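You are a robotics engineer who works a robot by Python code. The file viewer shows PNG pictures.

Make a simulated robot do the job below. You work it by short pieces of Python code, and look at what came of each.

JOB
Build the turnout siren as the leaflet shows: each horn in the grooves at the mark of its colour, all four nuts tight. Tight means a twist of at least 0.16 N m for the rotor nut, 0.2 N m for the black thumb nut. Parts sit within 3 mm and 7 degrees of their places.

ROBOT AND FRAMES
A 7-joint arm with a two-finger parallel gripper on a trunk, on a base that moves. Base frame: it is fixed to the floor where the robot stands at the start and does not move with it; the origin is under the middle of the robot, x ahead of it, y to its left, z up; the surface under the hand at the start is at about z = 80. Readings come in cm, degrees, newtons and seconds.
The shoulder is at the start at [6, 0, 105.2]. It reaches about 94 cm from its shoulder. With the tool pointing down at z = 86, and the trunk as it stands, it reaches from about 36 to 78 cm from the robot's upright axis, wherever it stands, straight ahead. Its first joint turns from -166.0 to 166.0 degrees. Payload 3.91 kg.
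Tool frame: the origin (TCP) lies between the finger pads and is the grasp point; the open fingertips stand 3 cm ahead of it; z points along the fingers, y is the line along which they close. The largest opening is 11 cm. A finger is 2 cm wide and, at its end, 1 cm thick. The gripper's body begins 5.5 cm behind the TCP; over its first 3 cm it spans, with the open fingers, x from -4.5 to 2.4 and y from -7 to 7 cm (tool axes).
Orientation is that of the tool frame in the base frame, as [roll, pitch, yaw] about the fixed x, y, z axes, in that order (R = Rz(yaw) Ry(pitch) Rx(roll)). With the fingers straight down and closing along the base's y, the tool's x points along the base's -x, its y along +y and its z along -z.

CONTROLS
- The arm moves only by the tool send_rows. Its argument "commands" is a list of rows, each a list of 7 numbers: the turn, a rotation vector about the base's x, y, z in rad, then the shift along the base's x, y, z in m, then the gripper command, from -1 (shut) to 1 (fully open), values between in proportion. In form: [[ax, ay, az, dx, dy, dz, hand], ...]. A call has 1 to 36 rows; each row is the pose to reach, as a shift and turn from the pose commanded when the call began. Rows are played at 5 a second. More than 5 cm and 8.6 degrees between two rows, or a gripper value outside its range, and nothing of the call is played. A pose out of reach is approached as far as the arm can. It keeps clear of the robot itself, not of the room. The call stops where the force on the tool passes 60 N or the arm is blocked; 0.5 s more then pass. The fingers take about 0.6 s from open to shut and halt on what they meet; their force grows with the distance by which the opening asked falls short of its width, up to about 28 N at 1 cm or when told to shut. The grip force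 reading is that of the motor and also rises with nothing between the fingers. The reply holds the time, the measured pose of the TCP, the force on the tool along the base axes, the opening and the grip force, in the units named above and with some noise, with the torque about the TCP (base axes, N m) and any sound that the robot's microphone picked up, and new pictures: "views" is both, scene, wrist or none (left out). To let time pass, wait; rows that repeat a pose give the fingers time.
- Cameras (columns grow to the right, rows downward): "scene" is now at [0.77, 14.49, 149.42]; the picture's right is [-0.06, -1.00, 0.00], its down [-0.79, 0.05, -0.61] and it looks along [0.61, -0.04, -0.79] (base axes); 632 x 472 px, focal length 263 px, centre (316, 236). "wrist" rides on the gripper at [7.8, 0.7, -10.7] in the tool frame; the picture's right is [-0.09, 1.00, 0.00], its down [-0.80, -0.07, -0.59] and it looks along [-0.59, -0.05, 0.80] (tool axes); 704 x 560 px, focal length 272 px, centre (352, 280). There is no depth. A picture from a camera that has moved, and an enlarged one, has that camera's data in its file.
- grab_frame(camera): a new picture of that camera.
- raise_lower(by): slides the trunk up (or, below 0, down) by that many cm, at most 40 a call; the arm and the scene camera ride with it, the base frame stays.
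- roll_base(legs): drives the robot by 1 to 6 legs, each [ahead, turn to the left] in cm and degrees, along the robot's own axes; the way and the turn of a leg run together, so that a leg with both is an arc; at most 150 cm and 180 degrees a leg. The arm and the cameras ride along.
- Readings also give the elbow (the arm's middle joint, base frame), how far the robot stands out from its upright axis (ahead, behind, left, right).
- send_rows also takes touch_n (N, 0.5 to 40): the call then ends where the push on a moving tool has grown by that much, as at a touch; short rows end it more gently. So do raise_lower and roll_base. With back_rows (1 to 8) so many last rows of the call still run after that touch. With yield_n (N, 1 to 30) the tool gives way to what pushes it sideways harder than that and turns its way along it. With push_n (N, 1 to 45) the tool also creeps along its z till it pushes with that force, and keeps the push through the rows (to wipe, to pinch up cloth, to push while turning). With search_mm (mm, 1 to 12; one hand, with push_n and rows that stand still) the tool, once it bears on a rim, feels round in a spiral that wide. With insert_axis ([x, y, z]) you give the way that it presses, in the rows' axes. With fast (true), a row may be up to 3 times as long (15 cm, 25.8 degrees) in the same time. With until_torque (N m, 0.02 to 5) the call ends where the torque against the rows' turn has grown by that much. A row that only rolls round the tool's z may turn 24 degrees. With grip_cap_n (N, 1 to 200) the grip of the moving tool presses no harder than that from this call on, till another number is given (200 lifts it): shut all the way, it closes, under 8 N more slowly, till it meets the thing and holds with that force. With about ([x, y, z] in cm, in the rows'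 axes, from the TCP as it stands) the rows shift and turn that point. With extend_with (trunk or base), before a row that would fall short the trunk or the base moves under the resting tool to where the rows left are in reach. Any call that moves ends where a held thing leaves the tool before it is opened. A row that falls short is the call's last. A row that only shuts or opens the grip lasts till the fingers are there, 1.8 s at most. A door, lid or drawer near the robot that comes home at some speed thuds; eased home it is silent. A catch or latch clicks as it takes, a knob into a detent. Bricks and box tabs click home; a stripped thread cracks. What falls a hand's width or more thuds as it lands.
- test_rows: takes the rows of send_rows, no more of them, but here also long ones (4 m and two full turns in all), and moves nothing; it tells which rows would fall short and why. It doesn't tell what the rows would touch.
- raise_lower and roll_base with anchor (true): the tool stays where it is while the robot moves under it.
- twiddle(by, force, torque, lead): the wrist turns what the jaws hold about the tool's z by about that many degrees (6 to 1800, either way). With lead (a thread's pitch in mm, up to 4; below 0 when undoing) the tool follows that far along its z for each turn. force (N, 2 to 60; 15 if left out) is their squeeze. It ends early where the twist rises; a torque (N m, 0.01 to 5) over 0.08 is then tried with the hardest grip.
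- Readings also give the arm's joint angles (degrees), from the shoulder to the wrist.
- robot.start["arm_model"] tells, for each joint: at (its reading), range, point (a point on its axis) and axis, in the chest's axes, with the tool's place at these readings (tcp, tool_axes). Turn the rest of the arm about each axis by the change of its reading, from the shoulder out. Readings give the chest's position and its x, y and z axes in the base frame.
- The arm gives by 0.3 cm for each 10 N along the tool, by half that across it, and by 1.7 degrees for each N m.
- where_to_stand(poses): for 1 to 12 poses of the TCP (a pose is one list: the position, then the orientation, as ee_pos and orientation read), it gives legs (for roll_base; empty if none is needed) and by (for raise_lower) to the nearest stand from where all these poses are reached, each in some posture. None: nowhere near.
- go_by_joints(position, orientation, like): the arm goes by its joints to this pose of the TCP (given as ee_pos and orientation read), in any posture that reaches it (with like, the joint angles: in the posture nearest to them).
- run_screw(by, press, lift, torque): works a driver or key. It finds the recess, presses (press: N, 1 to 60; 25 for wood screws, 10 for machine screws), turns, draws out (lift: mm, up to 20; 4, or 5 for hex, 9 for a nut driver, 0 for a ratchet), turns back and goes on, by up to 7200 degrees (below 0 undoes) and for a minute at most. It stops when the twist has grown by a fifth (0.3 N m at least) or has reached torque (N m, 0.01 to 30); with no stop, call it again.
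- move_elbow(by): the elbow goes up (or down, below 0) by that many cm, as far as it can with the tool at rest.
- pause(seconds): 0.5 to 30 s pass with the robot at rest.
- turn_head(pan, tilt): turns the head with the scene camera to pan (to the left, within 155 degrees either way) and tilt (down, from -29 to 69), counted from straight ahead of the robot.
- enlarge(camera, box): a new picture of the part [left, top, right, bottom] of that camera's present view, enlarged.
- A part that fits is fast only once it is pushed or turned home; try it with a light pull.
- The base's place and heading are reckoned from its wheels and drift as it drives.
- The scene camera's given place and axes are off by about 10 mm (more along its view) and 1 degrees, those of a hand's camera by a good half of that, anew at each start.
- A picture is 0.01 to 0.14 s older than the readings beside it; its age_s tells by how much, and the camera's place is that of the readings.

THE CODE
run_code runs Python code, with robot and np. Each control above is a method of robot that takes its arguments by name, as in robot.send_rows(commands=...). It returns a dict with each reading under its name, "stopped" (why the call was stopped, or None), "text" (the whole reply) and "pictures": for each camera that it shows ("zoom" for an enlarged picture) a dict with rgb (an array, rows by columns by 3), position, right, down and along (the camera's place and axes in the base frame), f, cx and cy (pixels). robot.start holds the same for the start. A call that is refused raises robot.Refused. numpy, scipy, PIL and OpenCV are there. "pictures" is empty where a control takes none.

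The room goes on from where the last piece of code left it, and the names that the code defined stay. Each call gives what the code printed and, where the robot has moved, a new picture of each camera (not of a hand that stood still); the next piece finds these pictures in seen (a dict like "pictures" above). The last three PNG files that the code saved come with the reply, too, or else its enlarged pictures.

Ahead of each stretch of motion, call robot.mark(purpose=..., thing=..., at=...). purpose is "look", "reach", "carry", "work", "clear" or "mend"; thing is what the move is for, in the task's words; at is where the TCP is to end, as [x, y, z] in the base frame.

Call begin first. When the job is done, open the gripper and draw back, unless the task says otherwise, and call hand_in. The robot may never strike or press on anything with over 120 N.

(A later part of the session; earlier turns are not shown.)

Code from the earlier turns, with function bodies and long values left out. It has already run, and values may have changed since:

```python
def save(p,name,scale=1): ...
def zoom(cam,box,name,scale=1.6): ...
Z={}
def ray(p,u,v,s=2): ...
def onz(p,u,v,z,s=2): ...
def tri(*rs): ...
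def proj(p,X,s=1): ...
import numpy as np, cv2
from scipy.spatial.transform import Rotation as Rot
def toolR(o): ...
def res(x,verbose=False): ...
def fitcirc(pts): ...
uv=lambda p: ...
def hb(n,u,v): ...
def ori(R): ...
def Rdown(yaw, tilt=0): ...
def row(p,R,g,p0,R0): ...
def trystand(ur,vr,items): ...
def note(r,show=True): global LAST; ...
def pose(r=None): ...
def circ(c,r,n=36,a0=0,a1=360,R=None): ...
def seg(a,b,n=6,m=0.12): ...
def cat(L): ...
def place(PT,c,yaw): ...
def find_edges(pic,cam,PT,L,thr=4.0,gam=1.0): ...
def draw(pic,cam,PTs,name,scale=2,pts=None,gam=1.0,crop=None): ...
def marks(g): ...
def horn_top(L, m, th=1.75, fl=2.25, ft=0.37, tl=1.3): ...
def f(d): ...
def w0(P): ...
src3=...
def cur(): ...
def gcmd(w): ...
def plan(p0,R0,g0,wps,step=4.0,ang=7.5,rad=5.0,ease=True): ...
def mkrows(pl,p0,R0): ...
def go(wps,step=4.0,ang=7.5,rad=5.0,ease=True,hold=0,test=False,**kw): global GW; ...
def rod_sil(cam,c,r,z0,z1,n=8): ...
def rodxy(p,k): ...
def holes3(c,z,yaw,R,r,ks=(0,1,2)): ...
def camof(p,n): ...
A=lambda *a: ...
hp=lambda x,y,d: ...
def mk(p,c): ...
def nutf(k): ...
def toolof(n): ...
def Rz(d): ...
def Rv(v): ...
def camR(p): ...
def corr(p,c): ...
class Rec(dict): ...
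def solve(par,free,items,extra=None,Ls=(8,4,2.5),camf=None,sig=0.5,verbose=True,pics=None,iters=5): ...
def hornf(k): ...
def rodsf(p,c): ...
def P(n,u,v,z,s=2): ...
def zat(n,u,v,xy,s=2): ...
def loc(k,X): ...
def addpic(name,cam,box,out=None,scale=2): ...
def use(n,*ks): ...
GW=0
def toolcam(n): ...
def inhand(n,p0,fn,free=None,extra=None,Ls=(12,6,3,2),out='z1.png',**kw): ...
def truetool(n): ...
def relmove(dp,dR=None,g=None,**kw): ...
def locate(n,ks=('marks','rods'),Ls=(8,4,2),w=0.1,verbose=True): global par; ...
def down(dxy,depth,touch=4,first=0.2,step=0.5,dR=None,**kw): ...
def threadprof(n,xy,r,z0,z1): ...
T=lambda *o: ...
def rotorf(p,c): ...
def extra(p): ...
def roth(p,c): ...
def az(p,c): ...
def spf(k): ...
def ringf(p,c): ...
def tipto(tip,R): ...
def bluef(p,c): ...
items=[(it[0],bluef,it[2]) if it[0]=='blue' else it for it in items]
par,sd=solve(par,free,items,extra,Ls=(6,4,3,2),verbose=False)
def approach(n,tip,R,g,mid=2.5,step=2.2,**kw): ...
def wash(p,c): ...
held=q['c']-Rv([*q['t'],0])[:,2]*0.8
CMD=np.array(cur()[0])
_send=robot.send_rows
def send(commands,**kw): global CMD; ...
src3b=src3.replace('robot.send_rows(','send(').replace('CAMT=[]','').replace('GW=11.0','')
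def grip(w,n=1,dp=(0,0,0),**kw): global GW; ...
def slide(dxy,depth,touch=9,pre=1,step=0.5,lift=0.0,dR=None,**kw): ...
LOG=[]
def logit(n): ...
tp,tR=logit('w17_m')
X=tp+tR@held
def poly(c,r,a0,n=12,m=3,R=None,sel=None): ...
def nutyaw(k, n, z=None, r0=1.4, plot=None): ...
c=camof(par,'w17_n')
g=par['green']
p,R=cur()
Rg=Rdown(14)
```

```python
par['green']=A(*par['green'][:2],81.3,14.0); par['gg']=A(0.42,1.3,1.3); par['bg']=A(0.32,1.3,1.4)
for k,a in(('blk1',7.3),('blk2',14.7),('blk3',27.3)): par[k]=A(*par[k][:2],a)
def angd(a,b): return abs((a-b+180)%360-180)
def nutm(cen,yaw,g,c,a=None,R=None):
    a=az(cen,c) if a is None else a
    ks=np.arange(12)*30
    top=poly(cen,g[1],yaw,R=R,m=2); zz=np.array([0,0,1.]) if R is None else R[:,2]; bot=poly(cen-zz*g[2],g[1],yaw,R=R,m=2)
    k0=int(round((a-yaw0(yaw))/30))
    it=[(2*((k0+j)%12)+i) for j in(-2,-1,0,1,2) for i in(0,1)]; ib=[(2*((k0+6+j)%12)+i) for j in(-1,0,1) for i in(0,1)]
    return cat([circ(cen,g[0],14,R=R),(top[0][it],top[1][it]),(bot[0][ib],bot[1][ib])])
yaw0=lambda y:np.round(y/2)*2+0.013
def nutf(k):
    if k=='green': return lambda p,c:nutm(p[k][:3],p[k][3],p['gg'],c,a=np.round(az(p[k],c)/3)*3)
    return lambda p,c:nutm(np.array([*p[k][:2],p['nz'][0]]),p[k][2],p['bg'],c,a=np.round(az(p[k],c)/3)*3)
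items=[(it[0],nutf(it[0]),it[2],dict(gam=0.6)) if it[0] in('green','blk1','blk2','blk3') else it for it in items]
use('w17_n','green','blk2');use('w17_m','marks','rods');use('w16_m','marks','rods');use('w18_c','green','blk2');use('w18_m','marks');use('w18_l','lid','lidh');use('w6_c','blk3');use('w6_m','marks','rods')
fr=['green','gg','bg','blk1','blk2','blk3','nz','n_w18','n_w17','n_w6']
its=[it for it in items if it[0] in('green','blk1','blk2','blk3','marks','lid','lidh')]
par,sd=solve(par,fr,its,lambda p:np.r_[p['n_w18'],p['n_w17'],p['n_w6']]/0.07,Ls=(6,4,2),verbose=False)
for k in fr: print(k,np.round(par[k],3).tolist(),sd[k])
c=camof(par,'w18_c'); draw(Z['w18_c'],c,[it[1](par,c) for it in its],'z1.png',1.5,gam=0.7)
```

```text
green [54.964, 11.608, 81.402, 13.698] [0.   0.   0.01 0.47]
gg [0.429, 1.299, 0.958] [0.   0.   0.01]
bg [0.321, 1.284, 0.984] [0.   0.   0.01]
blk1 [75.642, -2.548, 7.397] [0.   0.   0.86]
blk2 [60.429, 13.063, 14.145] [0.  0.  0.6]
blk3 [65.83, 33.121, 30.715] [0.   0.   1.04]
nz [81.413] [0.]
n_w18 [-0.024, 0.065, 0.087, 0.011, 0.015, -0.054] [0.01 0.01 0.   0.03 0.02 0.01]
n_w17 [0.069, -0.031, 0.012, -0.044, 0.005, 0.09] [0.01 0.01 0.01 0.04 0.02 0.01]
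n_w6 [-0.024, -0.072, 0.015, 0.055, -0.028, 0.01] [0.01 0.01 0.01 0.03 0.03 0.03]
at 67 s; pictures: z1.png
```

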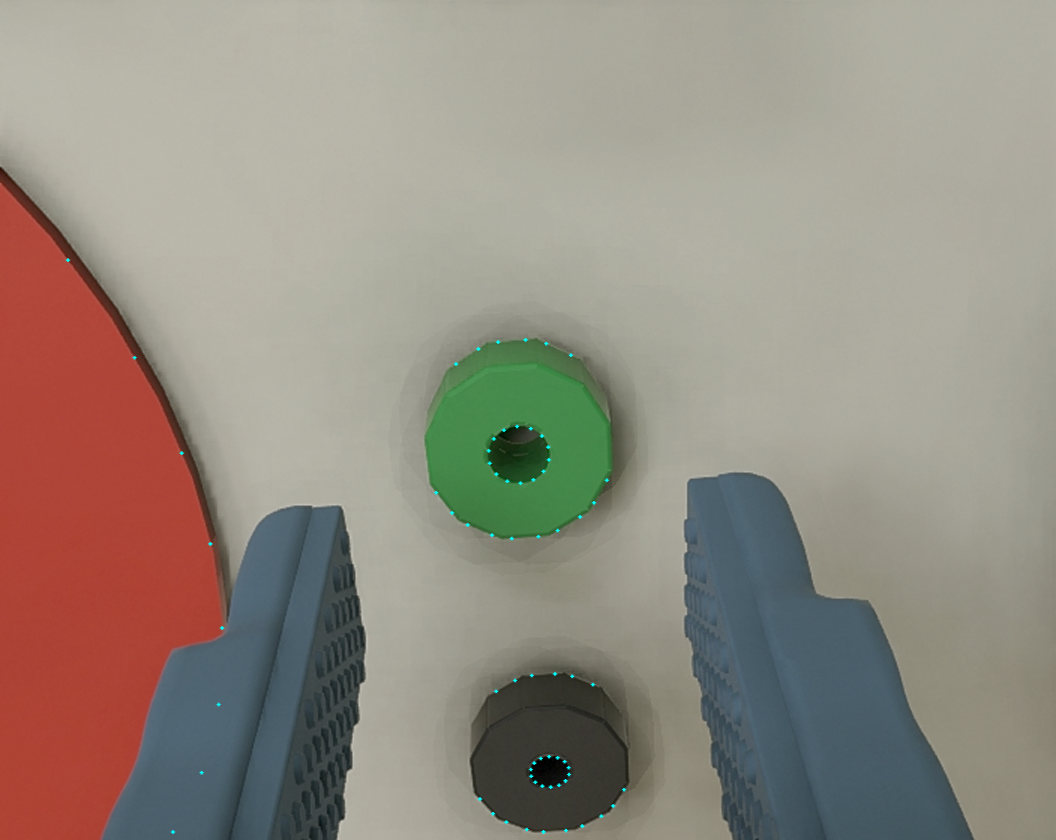

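```python
g=par['green']; Rg=Rdown(13.8)
approach('w18_c',[g[0],g[1],80.35],Rg,3.6,mid=2.2,step=1.8)
addpic('w19_c','wrist',[270,150,450,320],'z1.png',1.5);addpic('w19_l','wrist',[0,60,340,330])
locate(['w19_c','w19_l'],ks=('green','blk2','lid','lidh')); tp,tR=logit('w19_c'); print('tip',tp-3*tR[:,2],'nut in tool',tR.T@(g[:3]-tp),'yaw',np.degrees(np.arctan2(tR[1,0],tR[0,0])),'axis',tR[:,2]*57.3)
```

```text
d [ 0.17  0.04 -4.59]
t 68.6 stopped: None pos [54.93, 11.6, 83.45] ori [-179.9, -0.1, -166.1] F [0.3, -0.1, 0.0] T [-0.02, -0.02, 0.01] open 3.59 ff 0.1
   > joints allow a turn about the tool's z of: [250.0, -210.0]
   at [54.92 11.66 83.47] err [0.05 0.05 0.08] rot err [-0.02 -0.05  0.19] j [7.7, 34.6, -5.7, 121.7, 7.6, 24.1, -23.3] rows 5
lidh/w19_l 28/28/42 0.19; lid/w19_c 3/3/40 0.28; lid/w19_l 12/12/40 0.18; blk2/w19_c 6/6/30 0.09; green/w19_c 30/30/30 0.26
n_w19 [-0.08  0.01  0.08  0.02  0.01  0.04]
   true-cmd [-0.09  0.   -0.01] read-cmd [-0.15  0.07  0.05]
tip [54.98 11.59 80.41] nut in tool [-0.01  0.02 -2.01] yaw 13.958605588097674 axis [-0.03 -0.01 57.3 ]
at 69 s; pictures: scene, wrist, z1.png
```

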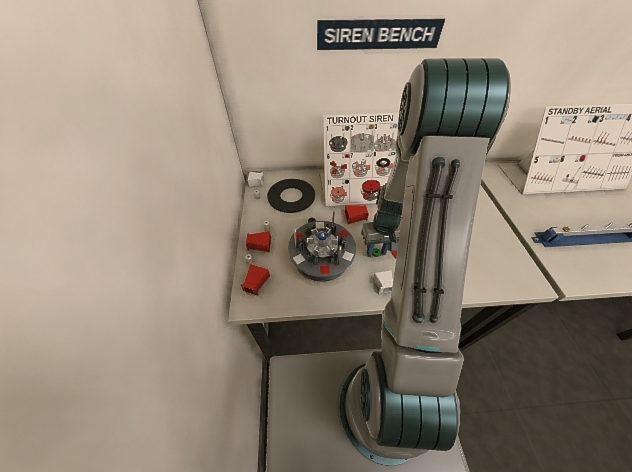

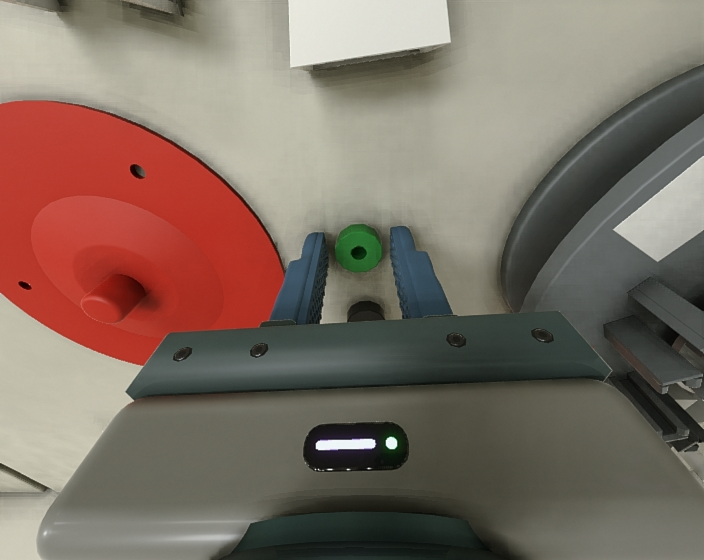

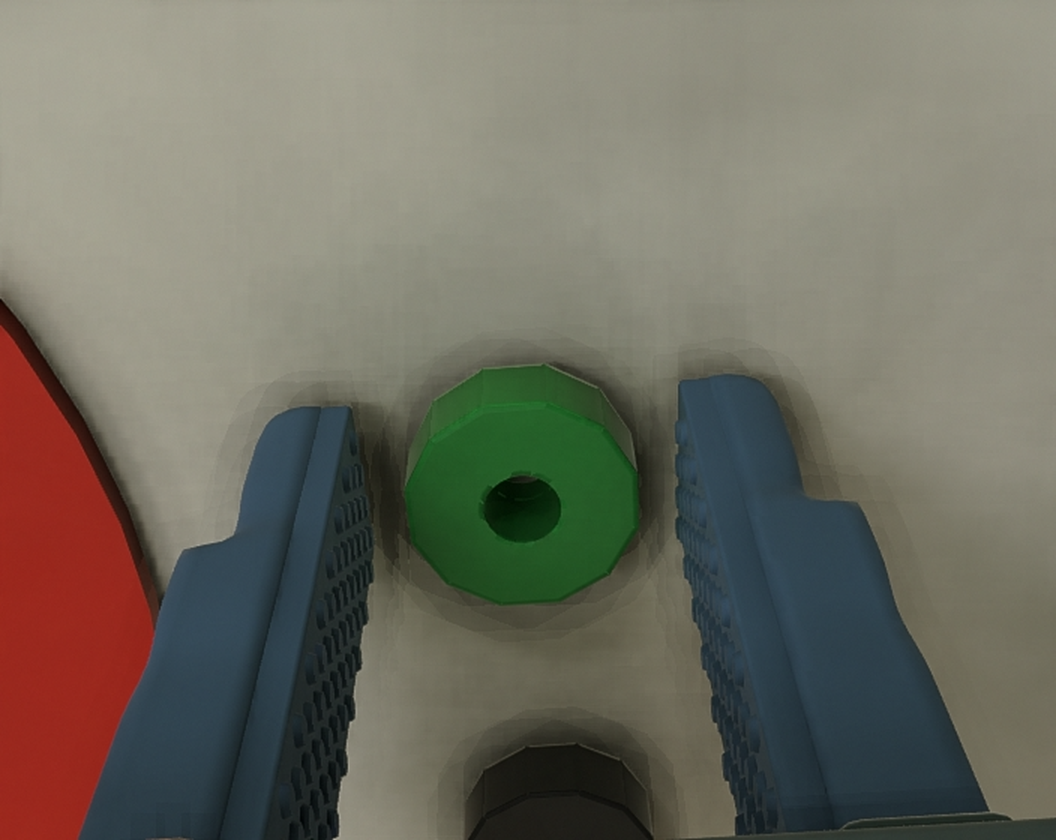

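```python
grip(0)
sc=par['sc']; p,R=cur(); Ri=Rdown(40)
robot.mark(purpose='carry',thing='green rotor nut onto the centre shaft',at=[float(sc[0]),float(sc[1]),95.2])
go([(p+[0,0.5,17.5],Rdown(22),0,7),([sc[0],sc[1],101],Rdown(38),0,2.5),([sc[0],sc[1],96.0],Ri,0)])
addpic('w20_c','wrist',[290,165,430,305]);addpic('w20_m','wrist',[180,0,540,310])
locate('w20_m')
def nuth(g): return lambda p,c:nutm(p['c'],p['y'][0],g,c,a=0,R=Rv([*p['t'],0]))
q=inhand('w20_c',dict(c=A(0,0,-2.0),t=A(0,0),y=A(0.)),nuth(par['gg']),None,lambda p:p['t']/2.0,gam=0.7)
held=q['c']-Rv([*q['t'],0])[:,2]*1.4
tp,tR=logit('w20_m'); X=tp+tR@held; print('bottom',X,'off',X-par['sc'],'axis',(tR@Rv([*q['t'],0]))[:,2]*57.3,'tool axis',tR[:,2]*57.3)
addpic('s20','scene',[300,205,350,250],'z2.png')
```

```text
t 69.1 stopped: None pos [54.91, 11.61, 83.45] ori [-179.9, -0.1, -166.1] F [0.0, 0.6, -0.4] T [-0.04, 0.04, 0.01] open 2.49 ff 28.3
   > mean force: [0.01, -0.14, 0.65]
   > joints allow a turn about the tool's z of: [250.0, -210.0]
t 71.9 stopped: None pos [51.86, 28.61, 95.77] ori [-179.7, -0.4, -140.4] F [-1.1, 1.0, -0.2] T [-0.01, 0.03, 0.02] open 2.49 ff 27.9
   > joints allow a turn about the tool's z of: [250.0, -210.0]
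   at [51.92 28.79 95.81] err [ 0.05  0.32 -0.19] rot err [-0.36  0.11 -0.31] j [-9.2, 18.9, 2.8, 119.4, -2.0, 42.0, -16.4] rows 12
marks/w20_m 80/83/120 0.11; rods/w20_m 41/47/48 0.15
n_w20 [ 0.05 -0.12 -0.06 -0.08 -0.01 -0.01]
h/w20_c 29/30/30 0.11
c [-0.068, -0.0, -1.871] +- [0.01 0.   0.02]
t [-0.168, 0.842] +- [0.47 0.33]
y [-0.061] +- [0.66]
   true-cmd [-0.23  0.37 -0.15] read-cmd [-0.11  0.39 -0.14]
bottom [51.74 28.68 92.53] off [-0.13  0.21  6.32] axis [ 0.58  0.99 57.29] tool axis [ 0.04  0.32 57.3 ]
at 72 s; pictures: scene, wrist, z1.png, z2.png
```

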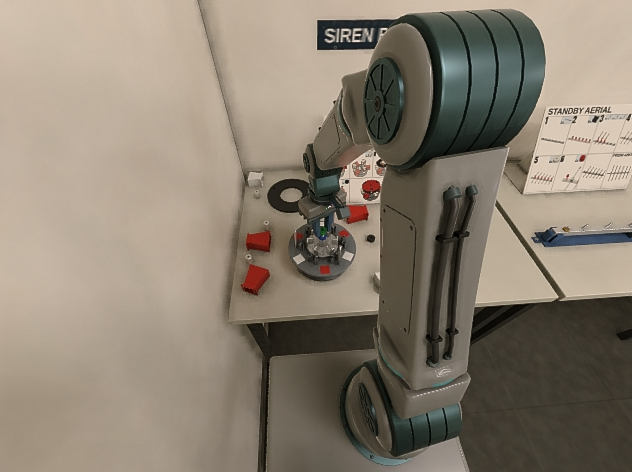

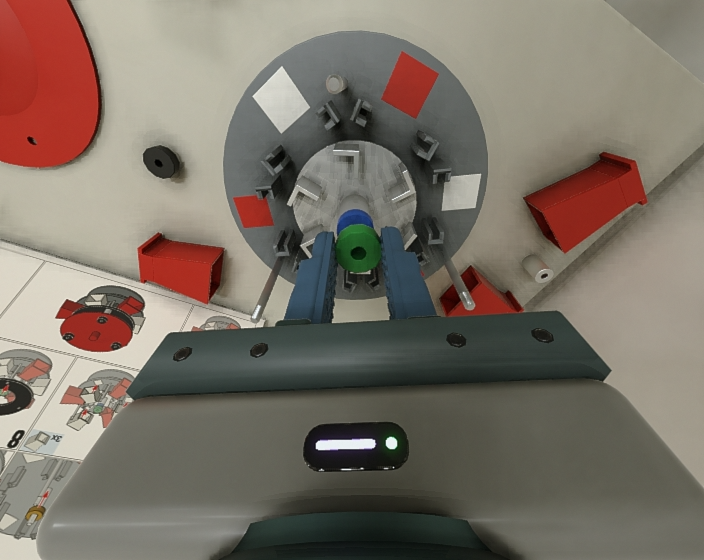

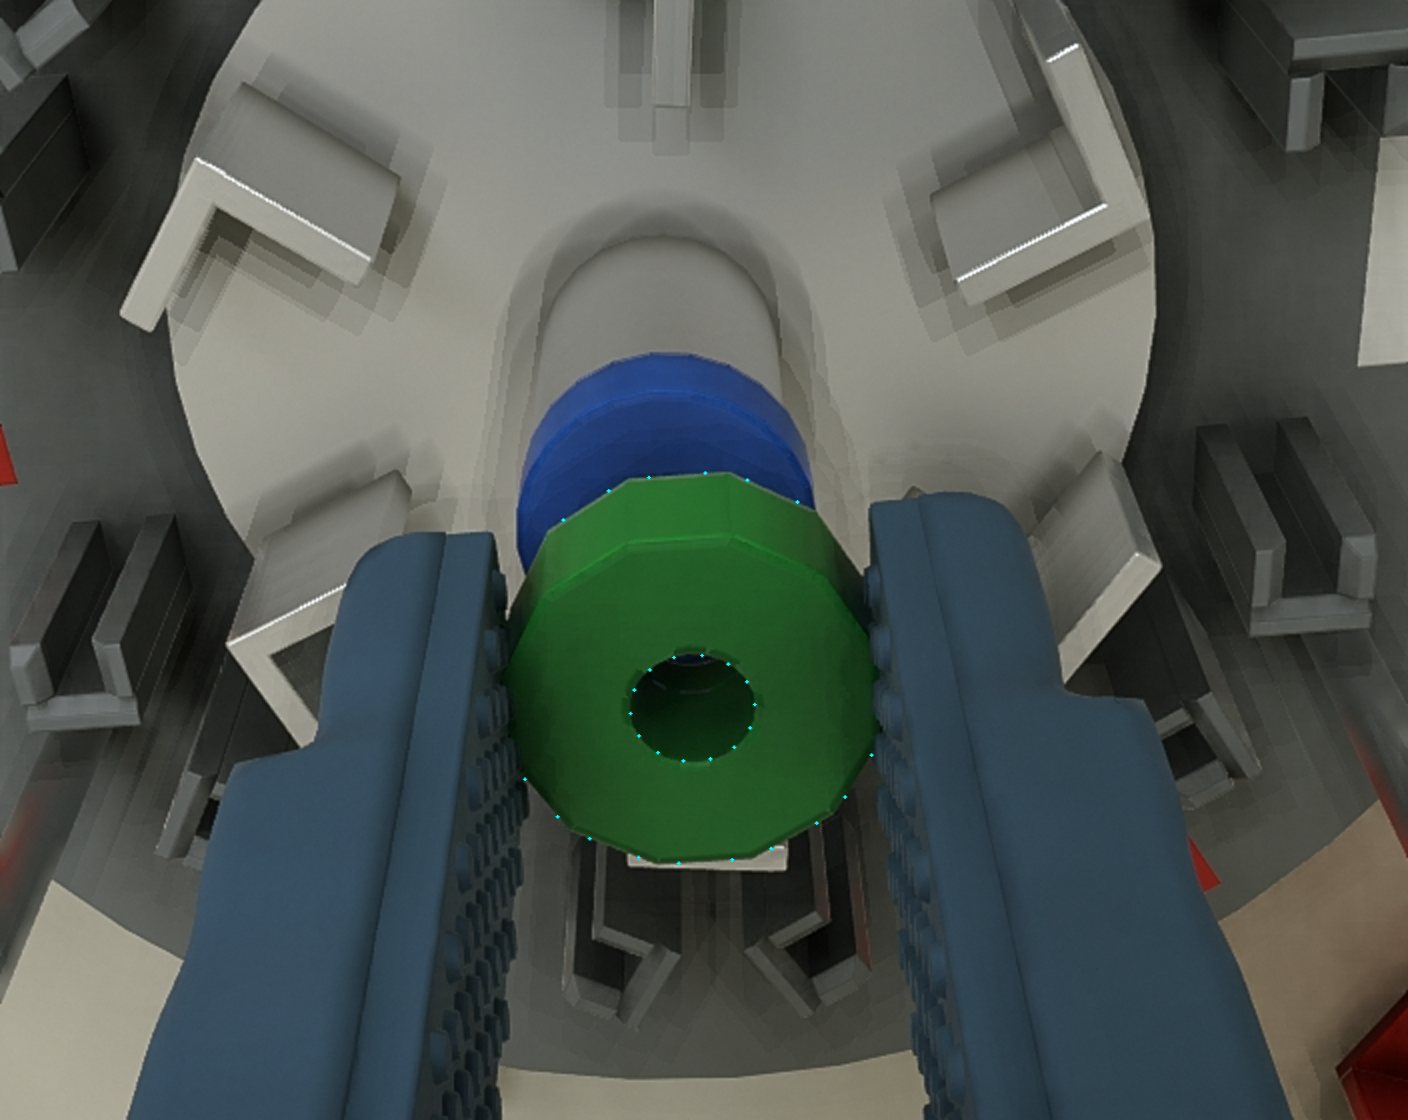

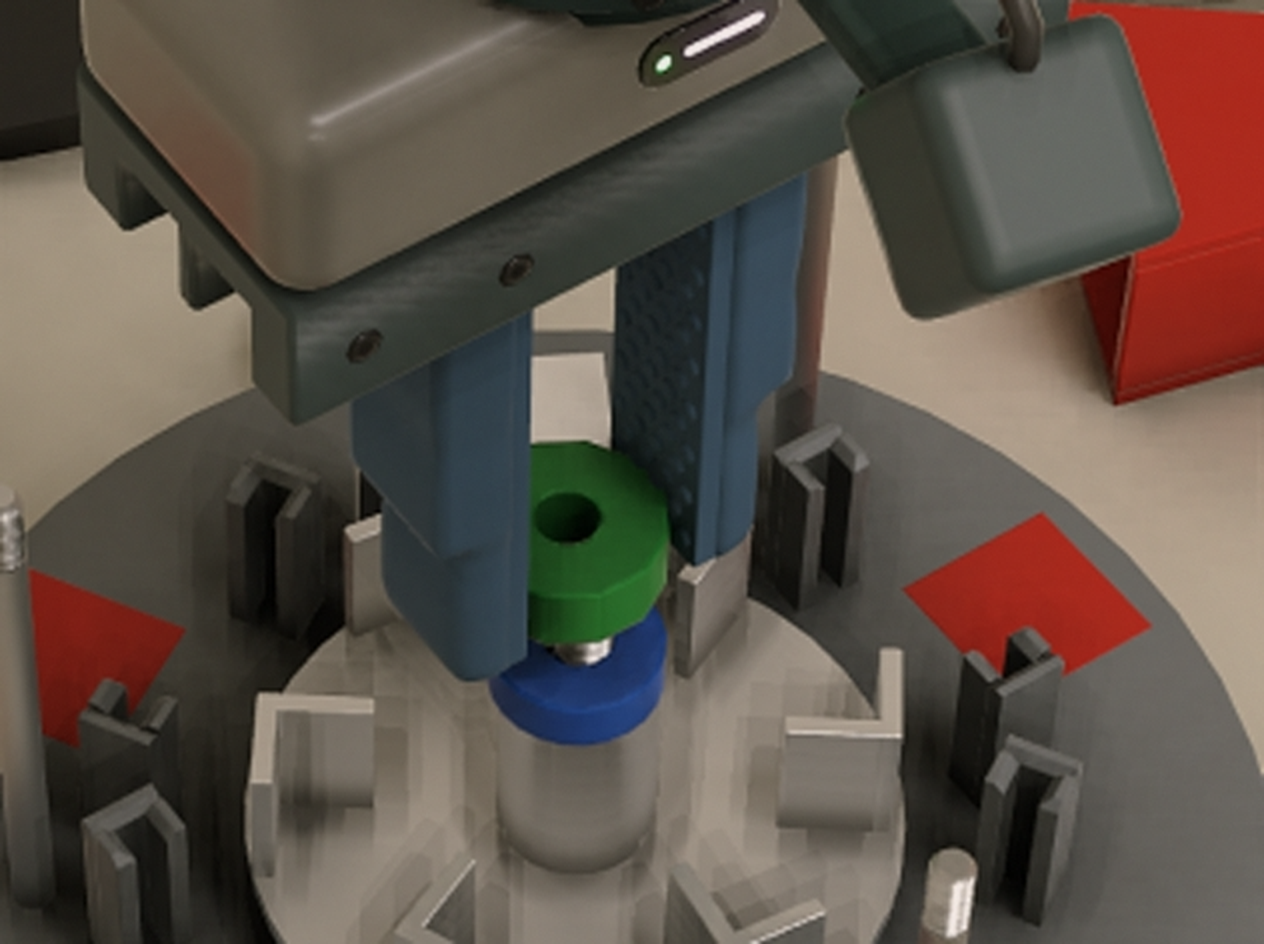

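```python
held=A(-0.01,0,-3.4)
X=tp+tR@held; off=X-par['sc']; print(off)
slide(-off[:2]*0.85,1.1,touch=4,pre=2,step=0.2,lift=-0.05,dR=Rv([0.25,0,0]))
addpic('w21_c','wrist',[290,165,430,305],'z1.png',1.5);addpic('w21_m','wrist',[180,0,540,310]); locate('w21_m')
tp,tR=logit('w21_m'); X=tp+tR@held; print('bottom',X,'off',X-par['sc'],'tool axis',tR[:,2]*57.3)
```

```text
[-0.08  0.26  6.19]
t 73.7 stopped: stopped in row 6: the force on the tool changed by as much as was asked; the commanded pose now lies on the row's line, as far along as the tool got pos [51.91, 28.36, 95.4] ori [179.9, -0.2, -139.8] F [0.3, 1.1, -0.7] T [-0.02, 0.0, 0.0] open 2.42 ff 27.6
   > joints allow a turn about the tool's z of: [250.0, -210.0]
   > stopped in row 6: the force on the tool changed by as much as was asked; the commanded pose now lies on the row's line, as far along as the tool got
   at [52.02 28.44 95.44] moved [ 0.1  -0.35 -0.37]
<string>:5: RuntimeWarning: invalid value encountered in sqrt
marks/w21_m 84/86/120 0.11; rods/w21_m 30/31/48 0.15
n_w21 [-0.   -0.05  0.05 -0.09 -0.05 -0.04]
   true-cmd [-0.06  0.26 -0.2 ] read-cmd [-0.08  0.27 -0.14]
bottom [52.02 28.44 91.97] off [ 0.15 -0.04  5.76] tool axis [ 0.13 -0.16 57.3 ]
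at 74 s; pictures: scene, wrist, z1.png
```

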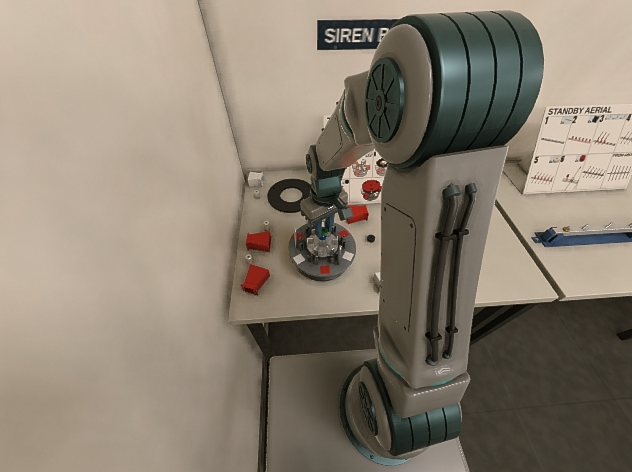

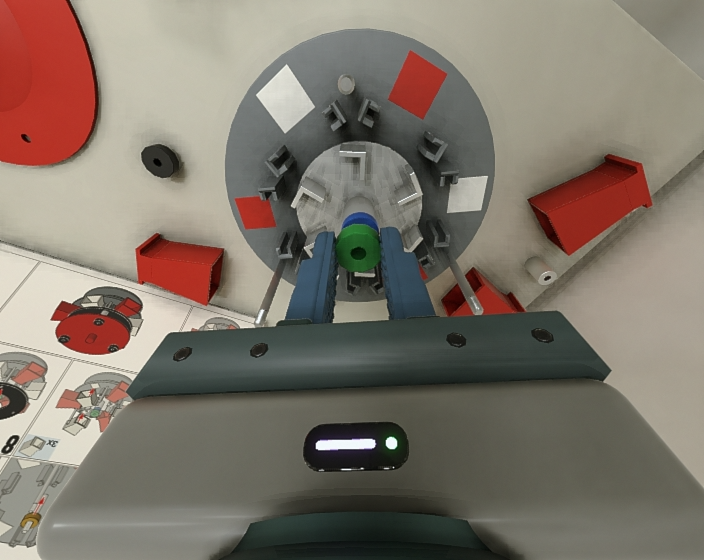

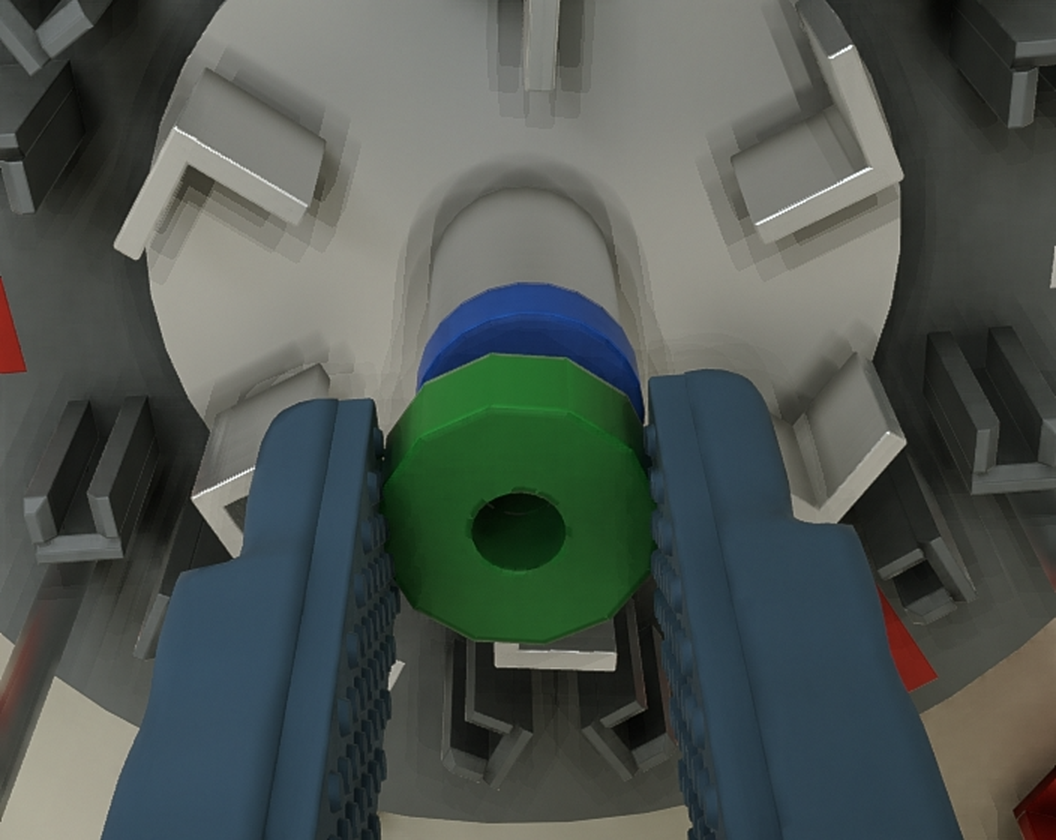

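```python
q=inhand('w21_c',dict(c=A(-0.01,0,-2.0),t=A(0,0),y=A(6.)),nuth(par['gg']),None,lambda p:np.r_[p['t']/2.0,(p['c'][2]+1.87)/0.01],gam=0.7)
slide([-0.14,0.03],0.6,touch=5,pre=2,step=0.15,lift=0.0)
addpic('w22_c','wrist',[290,165,430,305]);addpic('w22_m','wrist',[180,0,540,310]); locate('w22_m')
tp,tR=logit('w22_m'); X=tp+tR@held; print('bottom',X,'off',X-par['sc'],'tool axis',tR[:,2]*57.3)
q=inhand('w22_c',q,nuth(par['gg']),None,lambda p:np.r_[p['t']/2.0],gam=0.7)
```

```text
h/w21_c 26/30/30 0.19
c [-0.062, -0.009, -1.87] +- [0.01 0.   0.01]
t [0.315, 3.847] +- [0.49 0.32]
y [1.567] +- [0.81]
t 75.4 stopped: stopped in row 6: the force on the tool changed by as much as was asked; the commanded pose now lies on the row's line, as far along as the tool got pos [51.92, 28.43, 95.21] ori [179.9, 0.0, -139.9] F [-0.8, 2.9, 1.0] T [0.02, -0.05, 0.03] open 2.42 ff 28.3
   > joints allow a turn about the tool's z of: [250.0, -210.0]
   > stopped in row 6: the force on the tool changed by as much as was asked; the commanded pose now lies on the row's line, as far along as the tool got
   at [51.83 28.36 95.25] moved [-0.19 -0.08 -0.19]
marks/w22_m 84/88/120 0.10; rods/w22_m 40/46/48 0.24
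n_w22 [ 0.06 -0.05  0.12 -0.23  0.   -0.03]
   true-cmd [-0.1   0.25 -0.24] read-cmd [-0.13  0.16 -0.14]
bottom [51.85 28.47 91.75] off [-0.01 -0.01  5.53] tool axis [-0.08 -0.35 57.3 ]
h/w22_c 30/30/30 0.26
c [-0.074, 0.0, -1.874] +- [0.01 0.   0.02]
t [0.028, 1.447] +- [0.46 0.35]
y [-7.379] +- [0.71]
at 75 s; pictures: scene, wrist, z1.png
```

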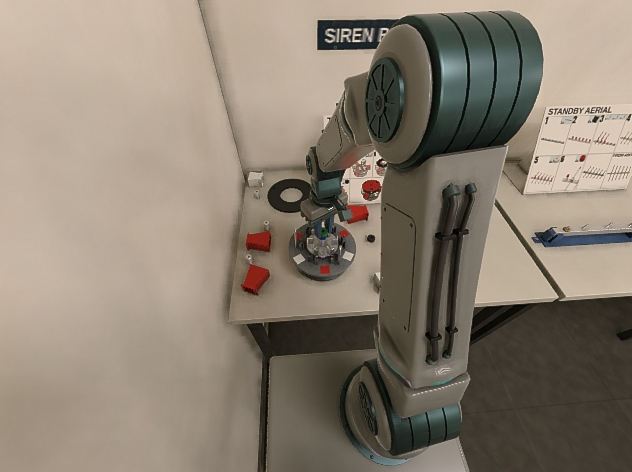

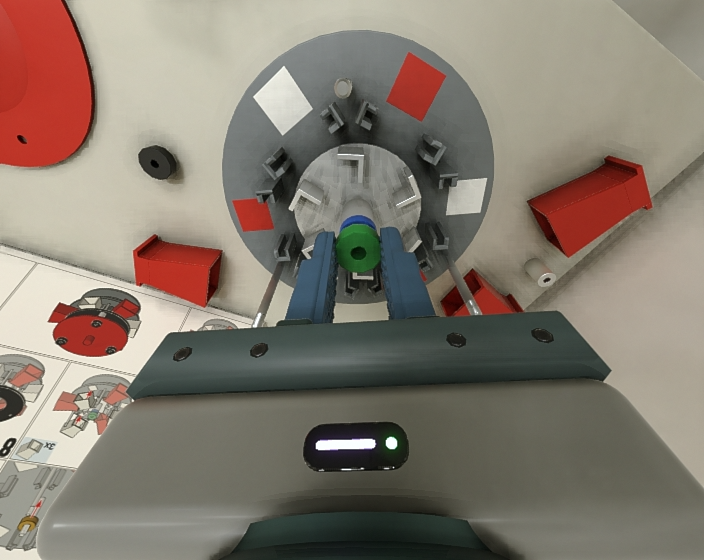

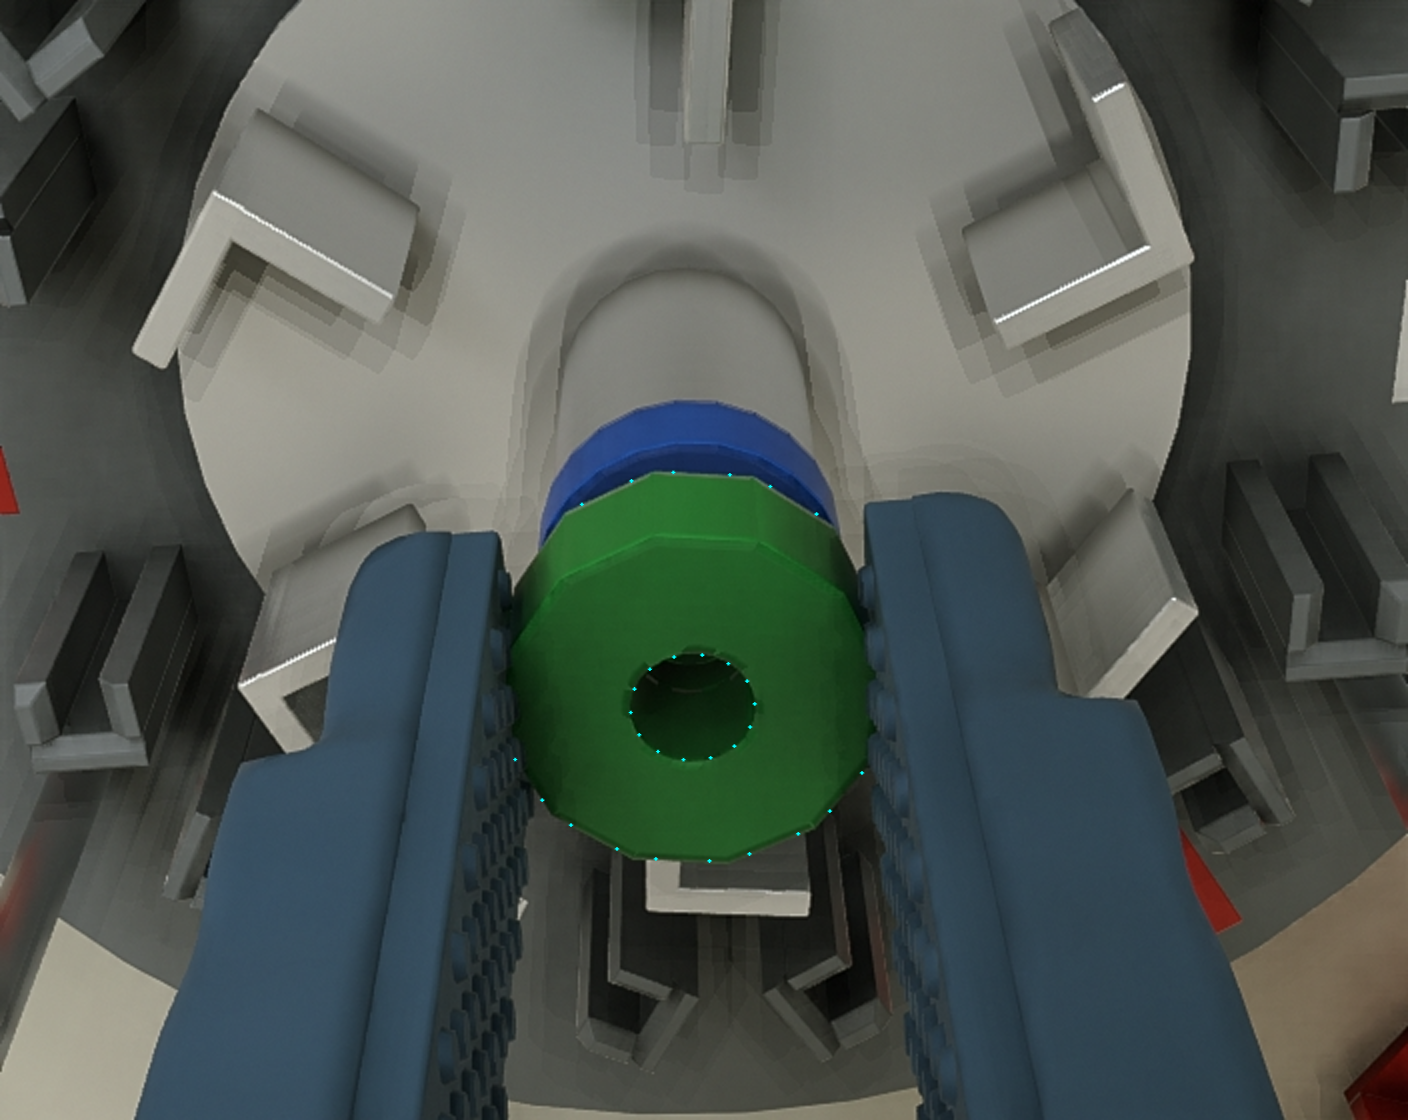

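```python
p,R=cur()
robot.mark(purpose='work',thing='green rotor nut: screw it down',at=[float(p[0]),float(p[1]),float(p[2]-0.55)])
rows=[[0,0,-np.radians(a),0,0,0,-1] for a in (8,22,40,58,76,94,110,120)]
r=send([[float(v) for v in x] for x in rows],push_n=3); note(r)
addpic('w23_c','wrist',[290,165,430,305]);addpic('w23_m','wrist',[180,0,540,310],'z2.png',1.5); locate('w23_m')
tp,tR=logit('w23_m'); X=tp+tR@held; print('bottom',X,'off',X-par['sc'],'tool axis',tR[:,2]*57.3)
q=inhand('w23_c',q,nuth(par['gg']),None,lambda p:np.r_[p['t']/2.0],gam=0.7)
```

```text
t 77.4 stopped: None pos [51.87, 28.48, 95.05] ori [179.8, 0.0, 100.1] F [2.5, 6.1, 2.8] T [0.0, 0.07, 0.04] open 2.42 ff 27.9
   > joints allow a turn about the tool's z of: [130.0, -330.0]
marks/w23_m 82/86/120 0.09; rods/w23_m 45/45/48 0.22
n_w23 [-0.05 -0.11  0.05 -0.07  0.09 -0.11]
   true-cmd [-0.11  0.27 -0.29] read-cmd [-0.07  0.23 -0.19]
bottom [51.87 28.48 91.7 ] off [0.   0.01 5.48] tool axis [-0.31  0.02 57.3 ]
h/w23_c 29/30/30 0.11
c [-0.098, 0.002, -1.831] +- [0.01 0.   0.02]
t [0.082, 0.844] +- [0.45 0.33]
y [-8.277] +- [0.67]
at 77 s; pictures: scene, wrist, z2.png, z1.png
```

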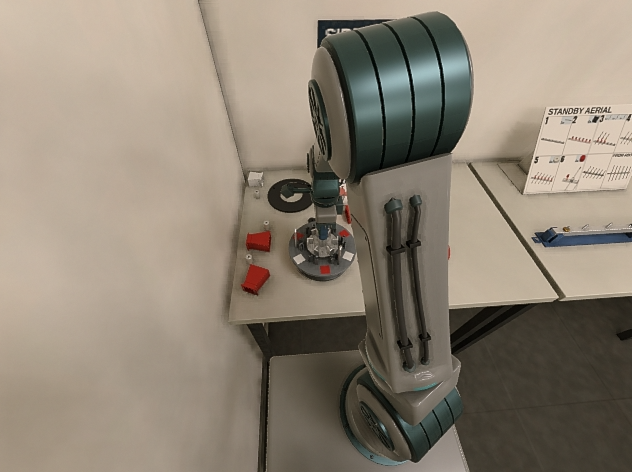

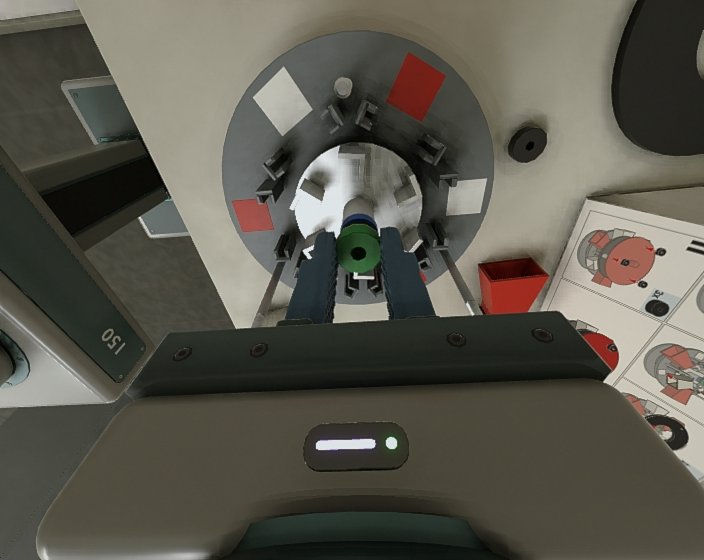

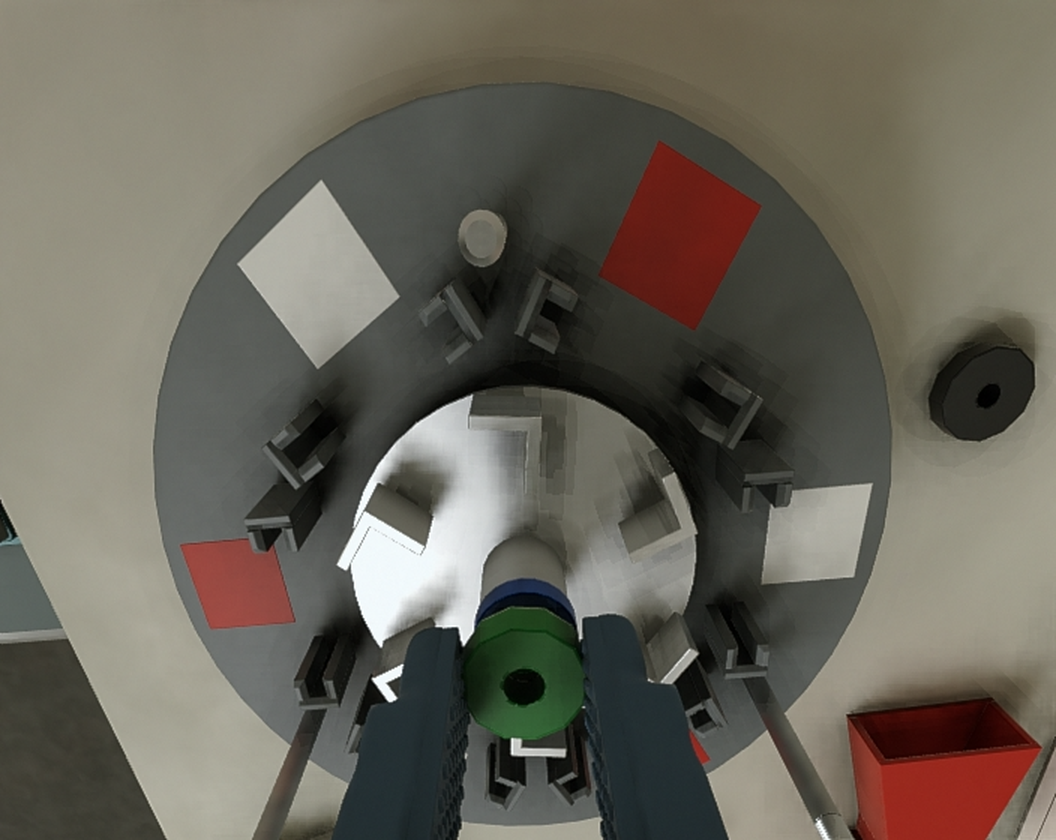

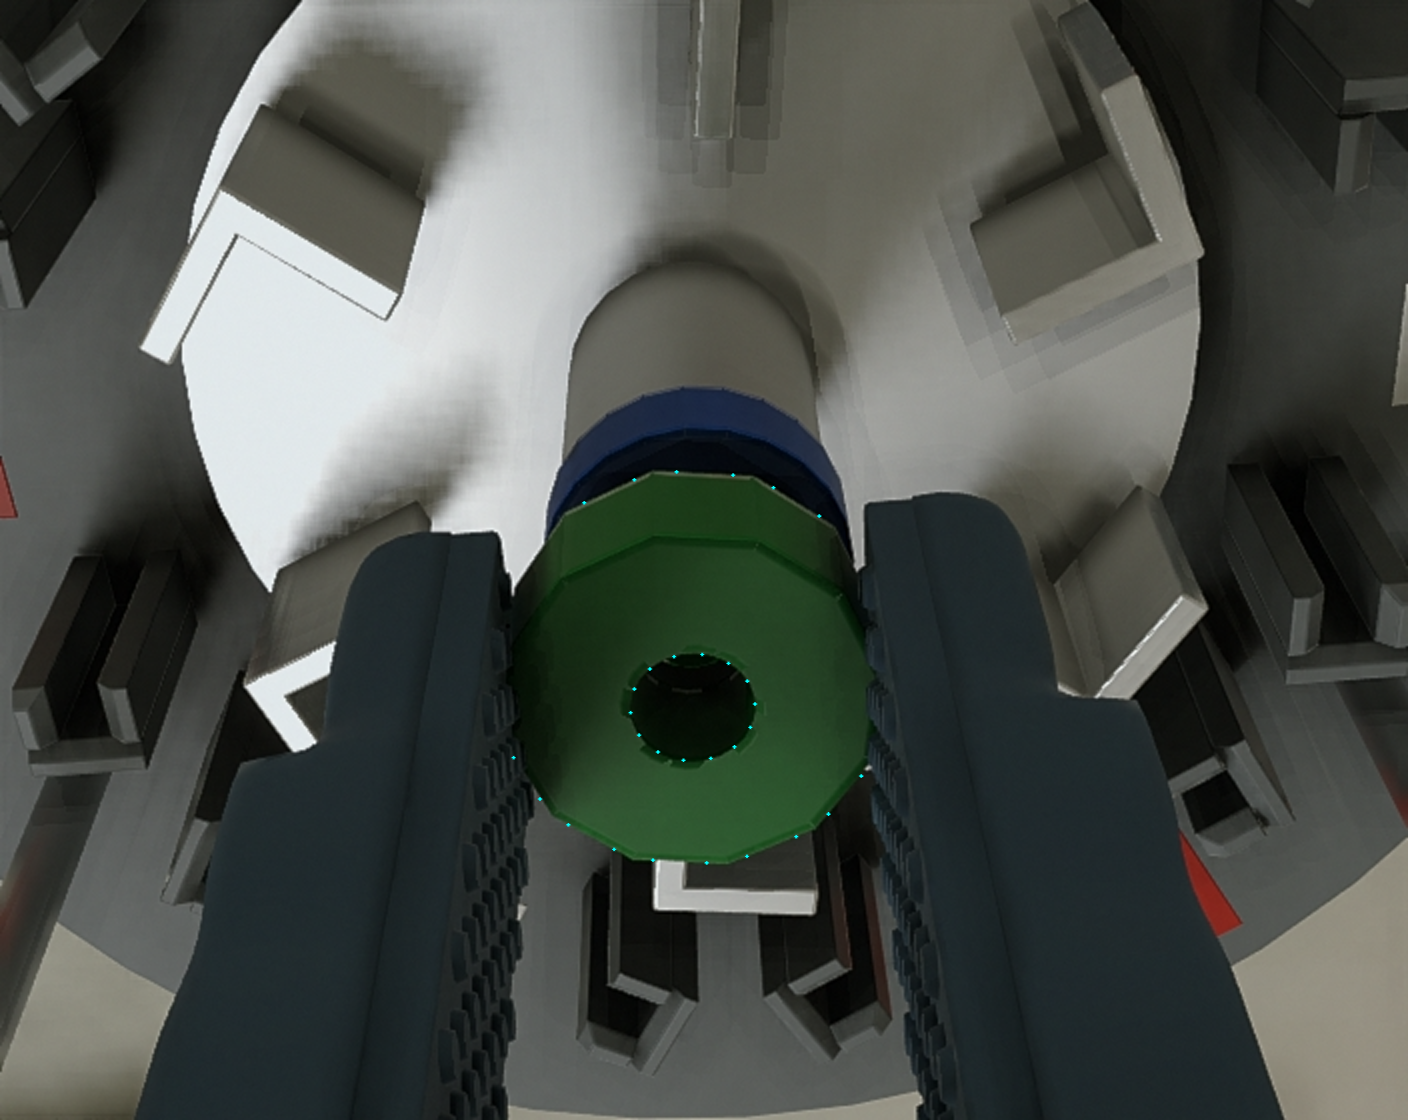

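```python
addpic('w23_t','wrist',[0,40,230,420],'z2.png',1.5)
r=send([[0,0,0,0.0003,0.0008,0.0004,-1]]); note(r)
r=robot.twiddle(by=1800,force=15,torque=0.24,lead=1.25); note(r); GW=r['opening']
addpic('w24_c','wrist',[290,165,430,305],'z1.png');addpic('w24_m','wrist',[180,0,540,310]); locate('w24_m')
tp,tR=truetool('w24_m'); print('tool',tp,tp-par['sc'])
```

```text
t 77.7 stopped: None pos [51.88, 28.48, 95.05] ori [179.9, -0.1, 100.0] F [-1.2, 3.5, -0.2] T [0.06, 0.02, 0.03] open 2.42 ff 27.3
   > joints allow a turn about the tool's z of: [130.0, -330.0]
t 144.3 stopped: None pos [51.95, 28.47, 94.91] ori [-180.0, 0.3, -10.8] F [0.5, -0.3, -0.5] T [0.03, -0.02, -0.01] open 3.83 ff 0.0
   > mean force: [0.25, -0.08, -0.07]
   > fingers rolled: 1190.0
   > strokes: 8
marks/w24_m 90/93/120 0.08; rods/w24_m 32/34/48 0.21
n_w24 [ 0.04 -0.03  0.1  -0.07 -0.06 -0.07]
tool [51.87 28.51 94.69] [0.   0.03 8.48]
at 144 s; pictures: scene, wrist, z2.png, z1.png
```

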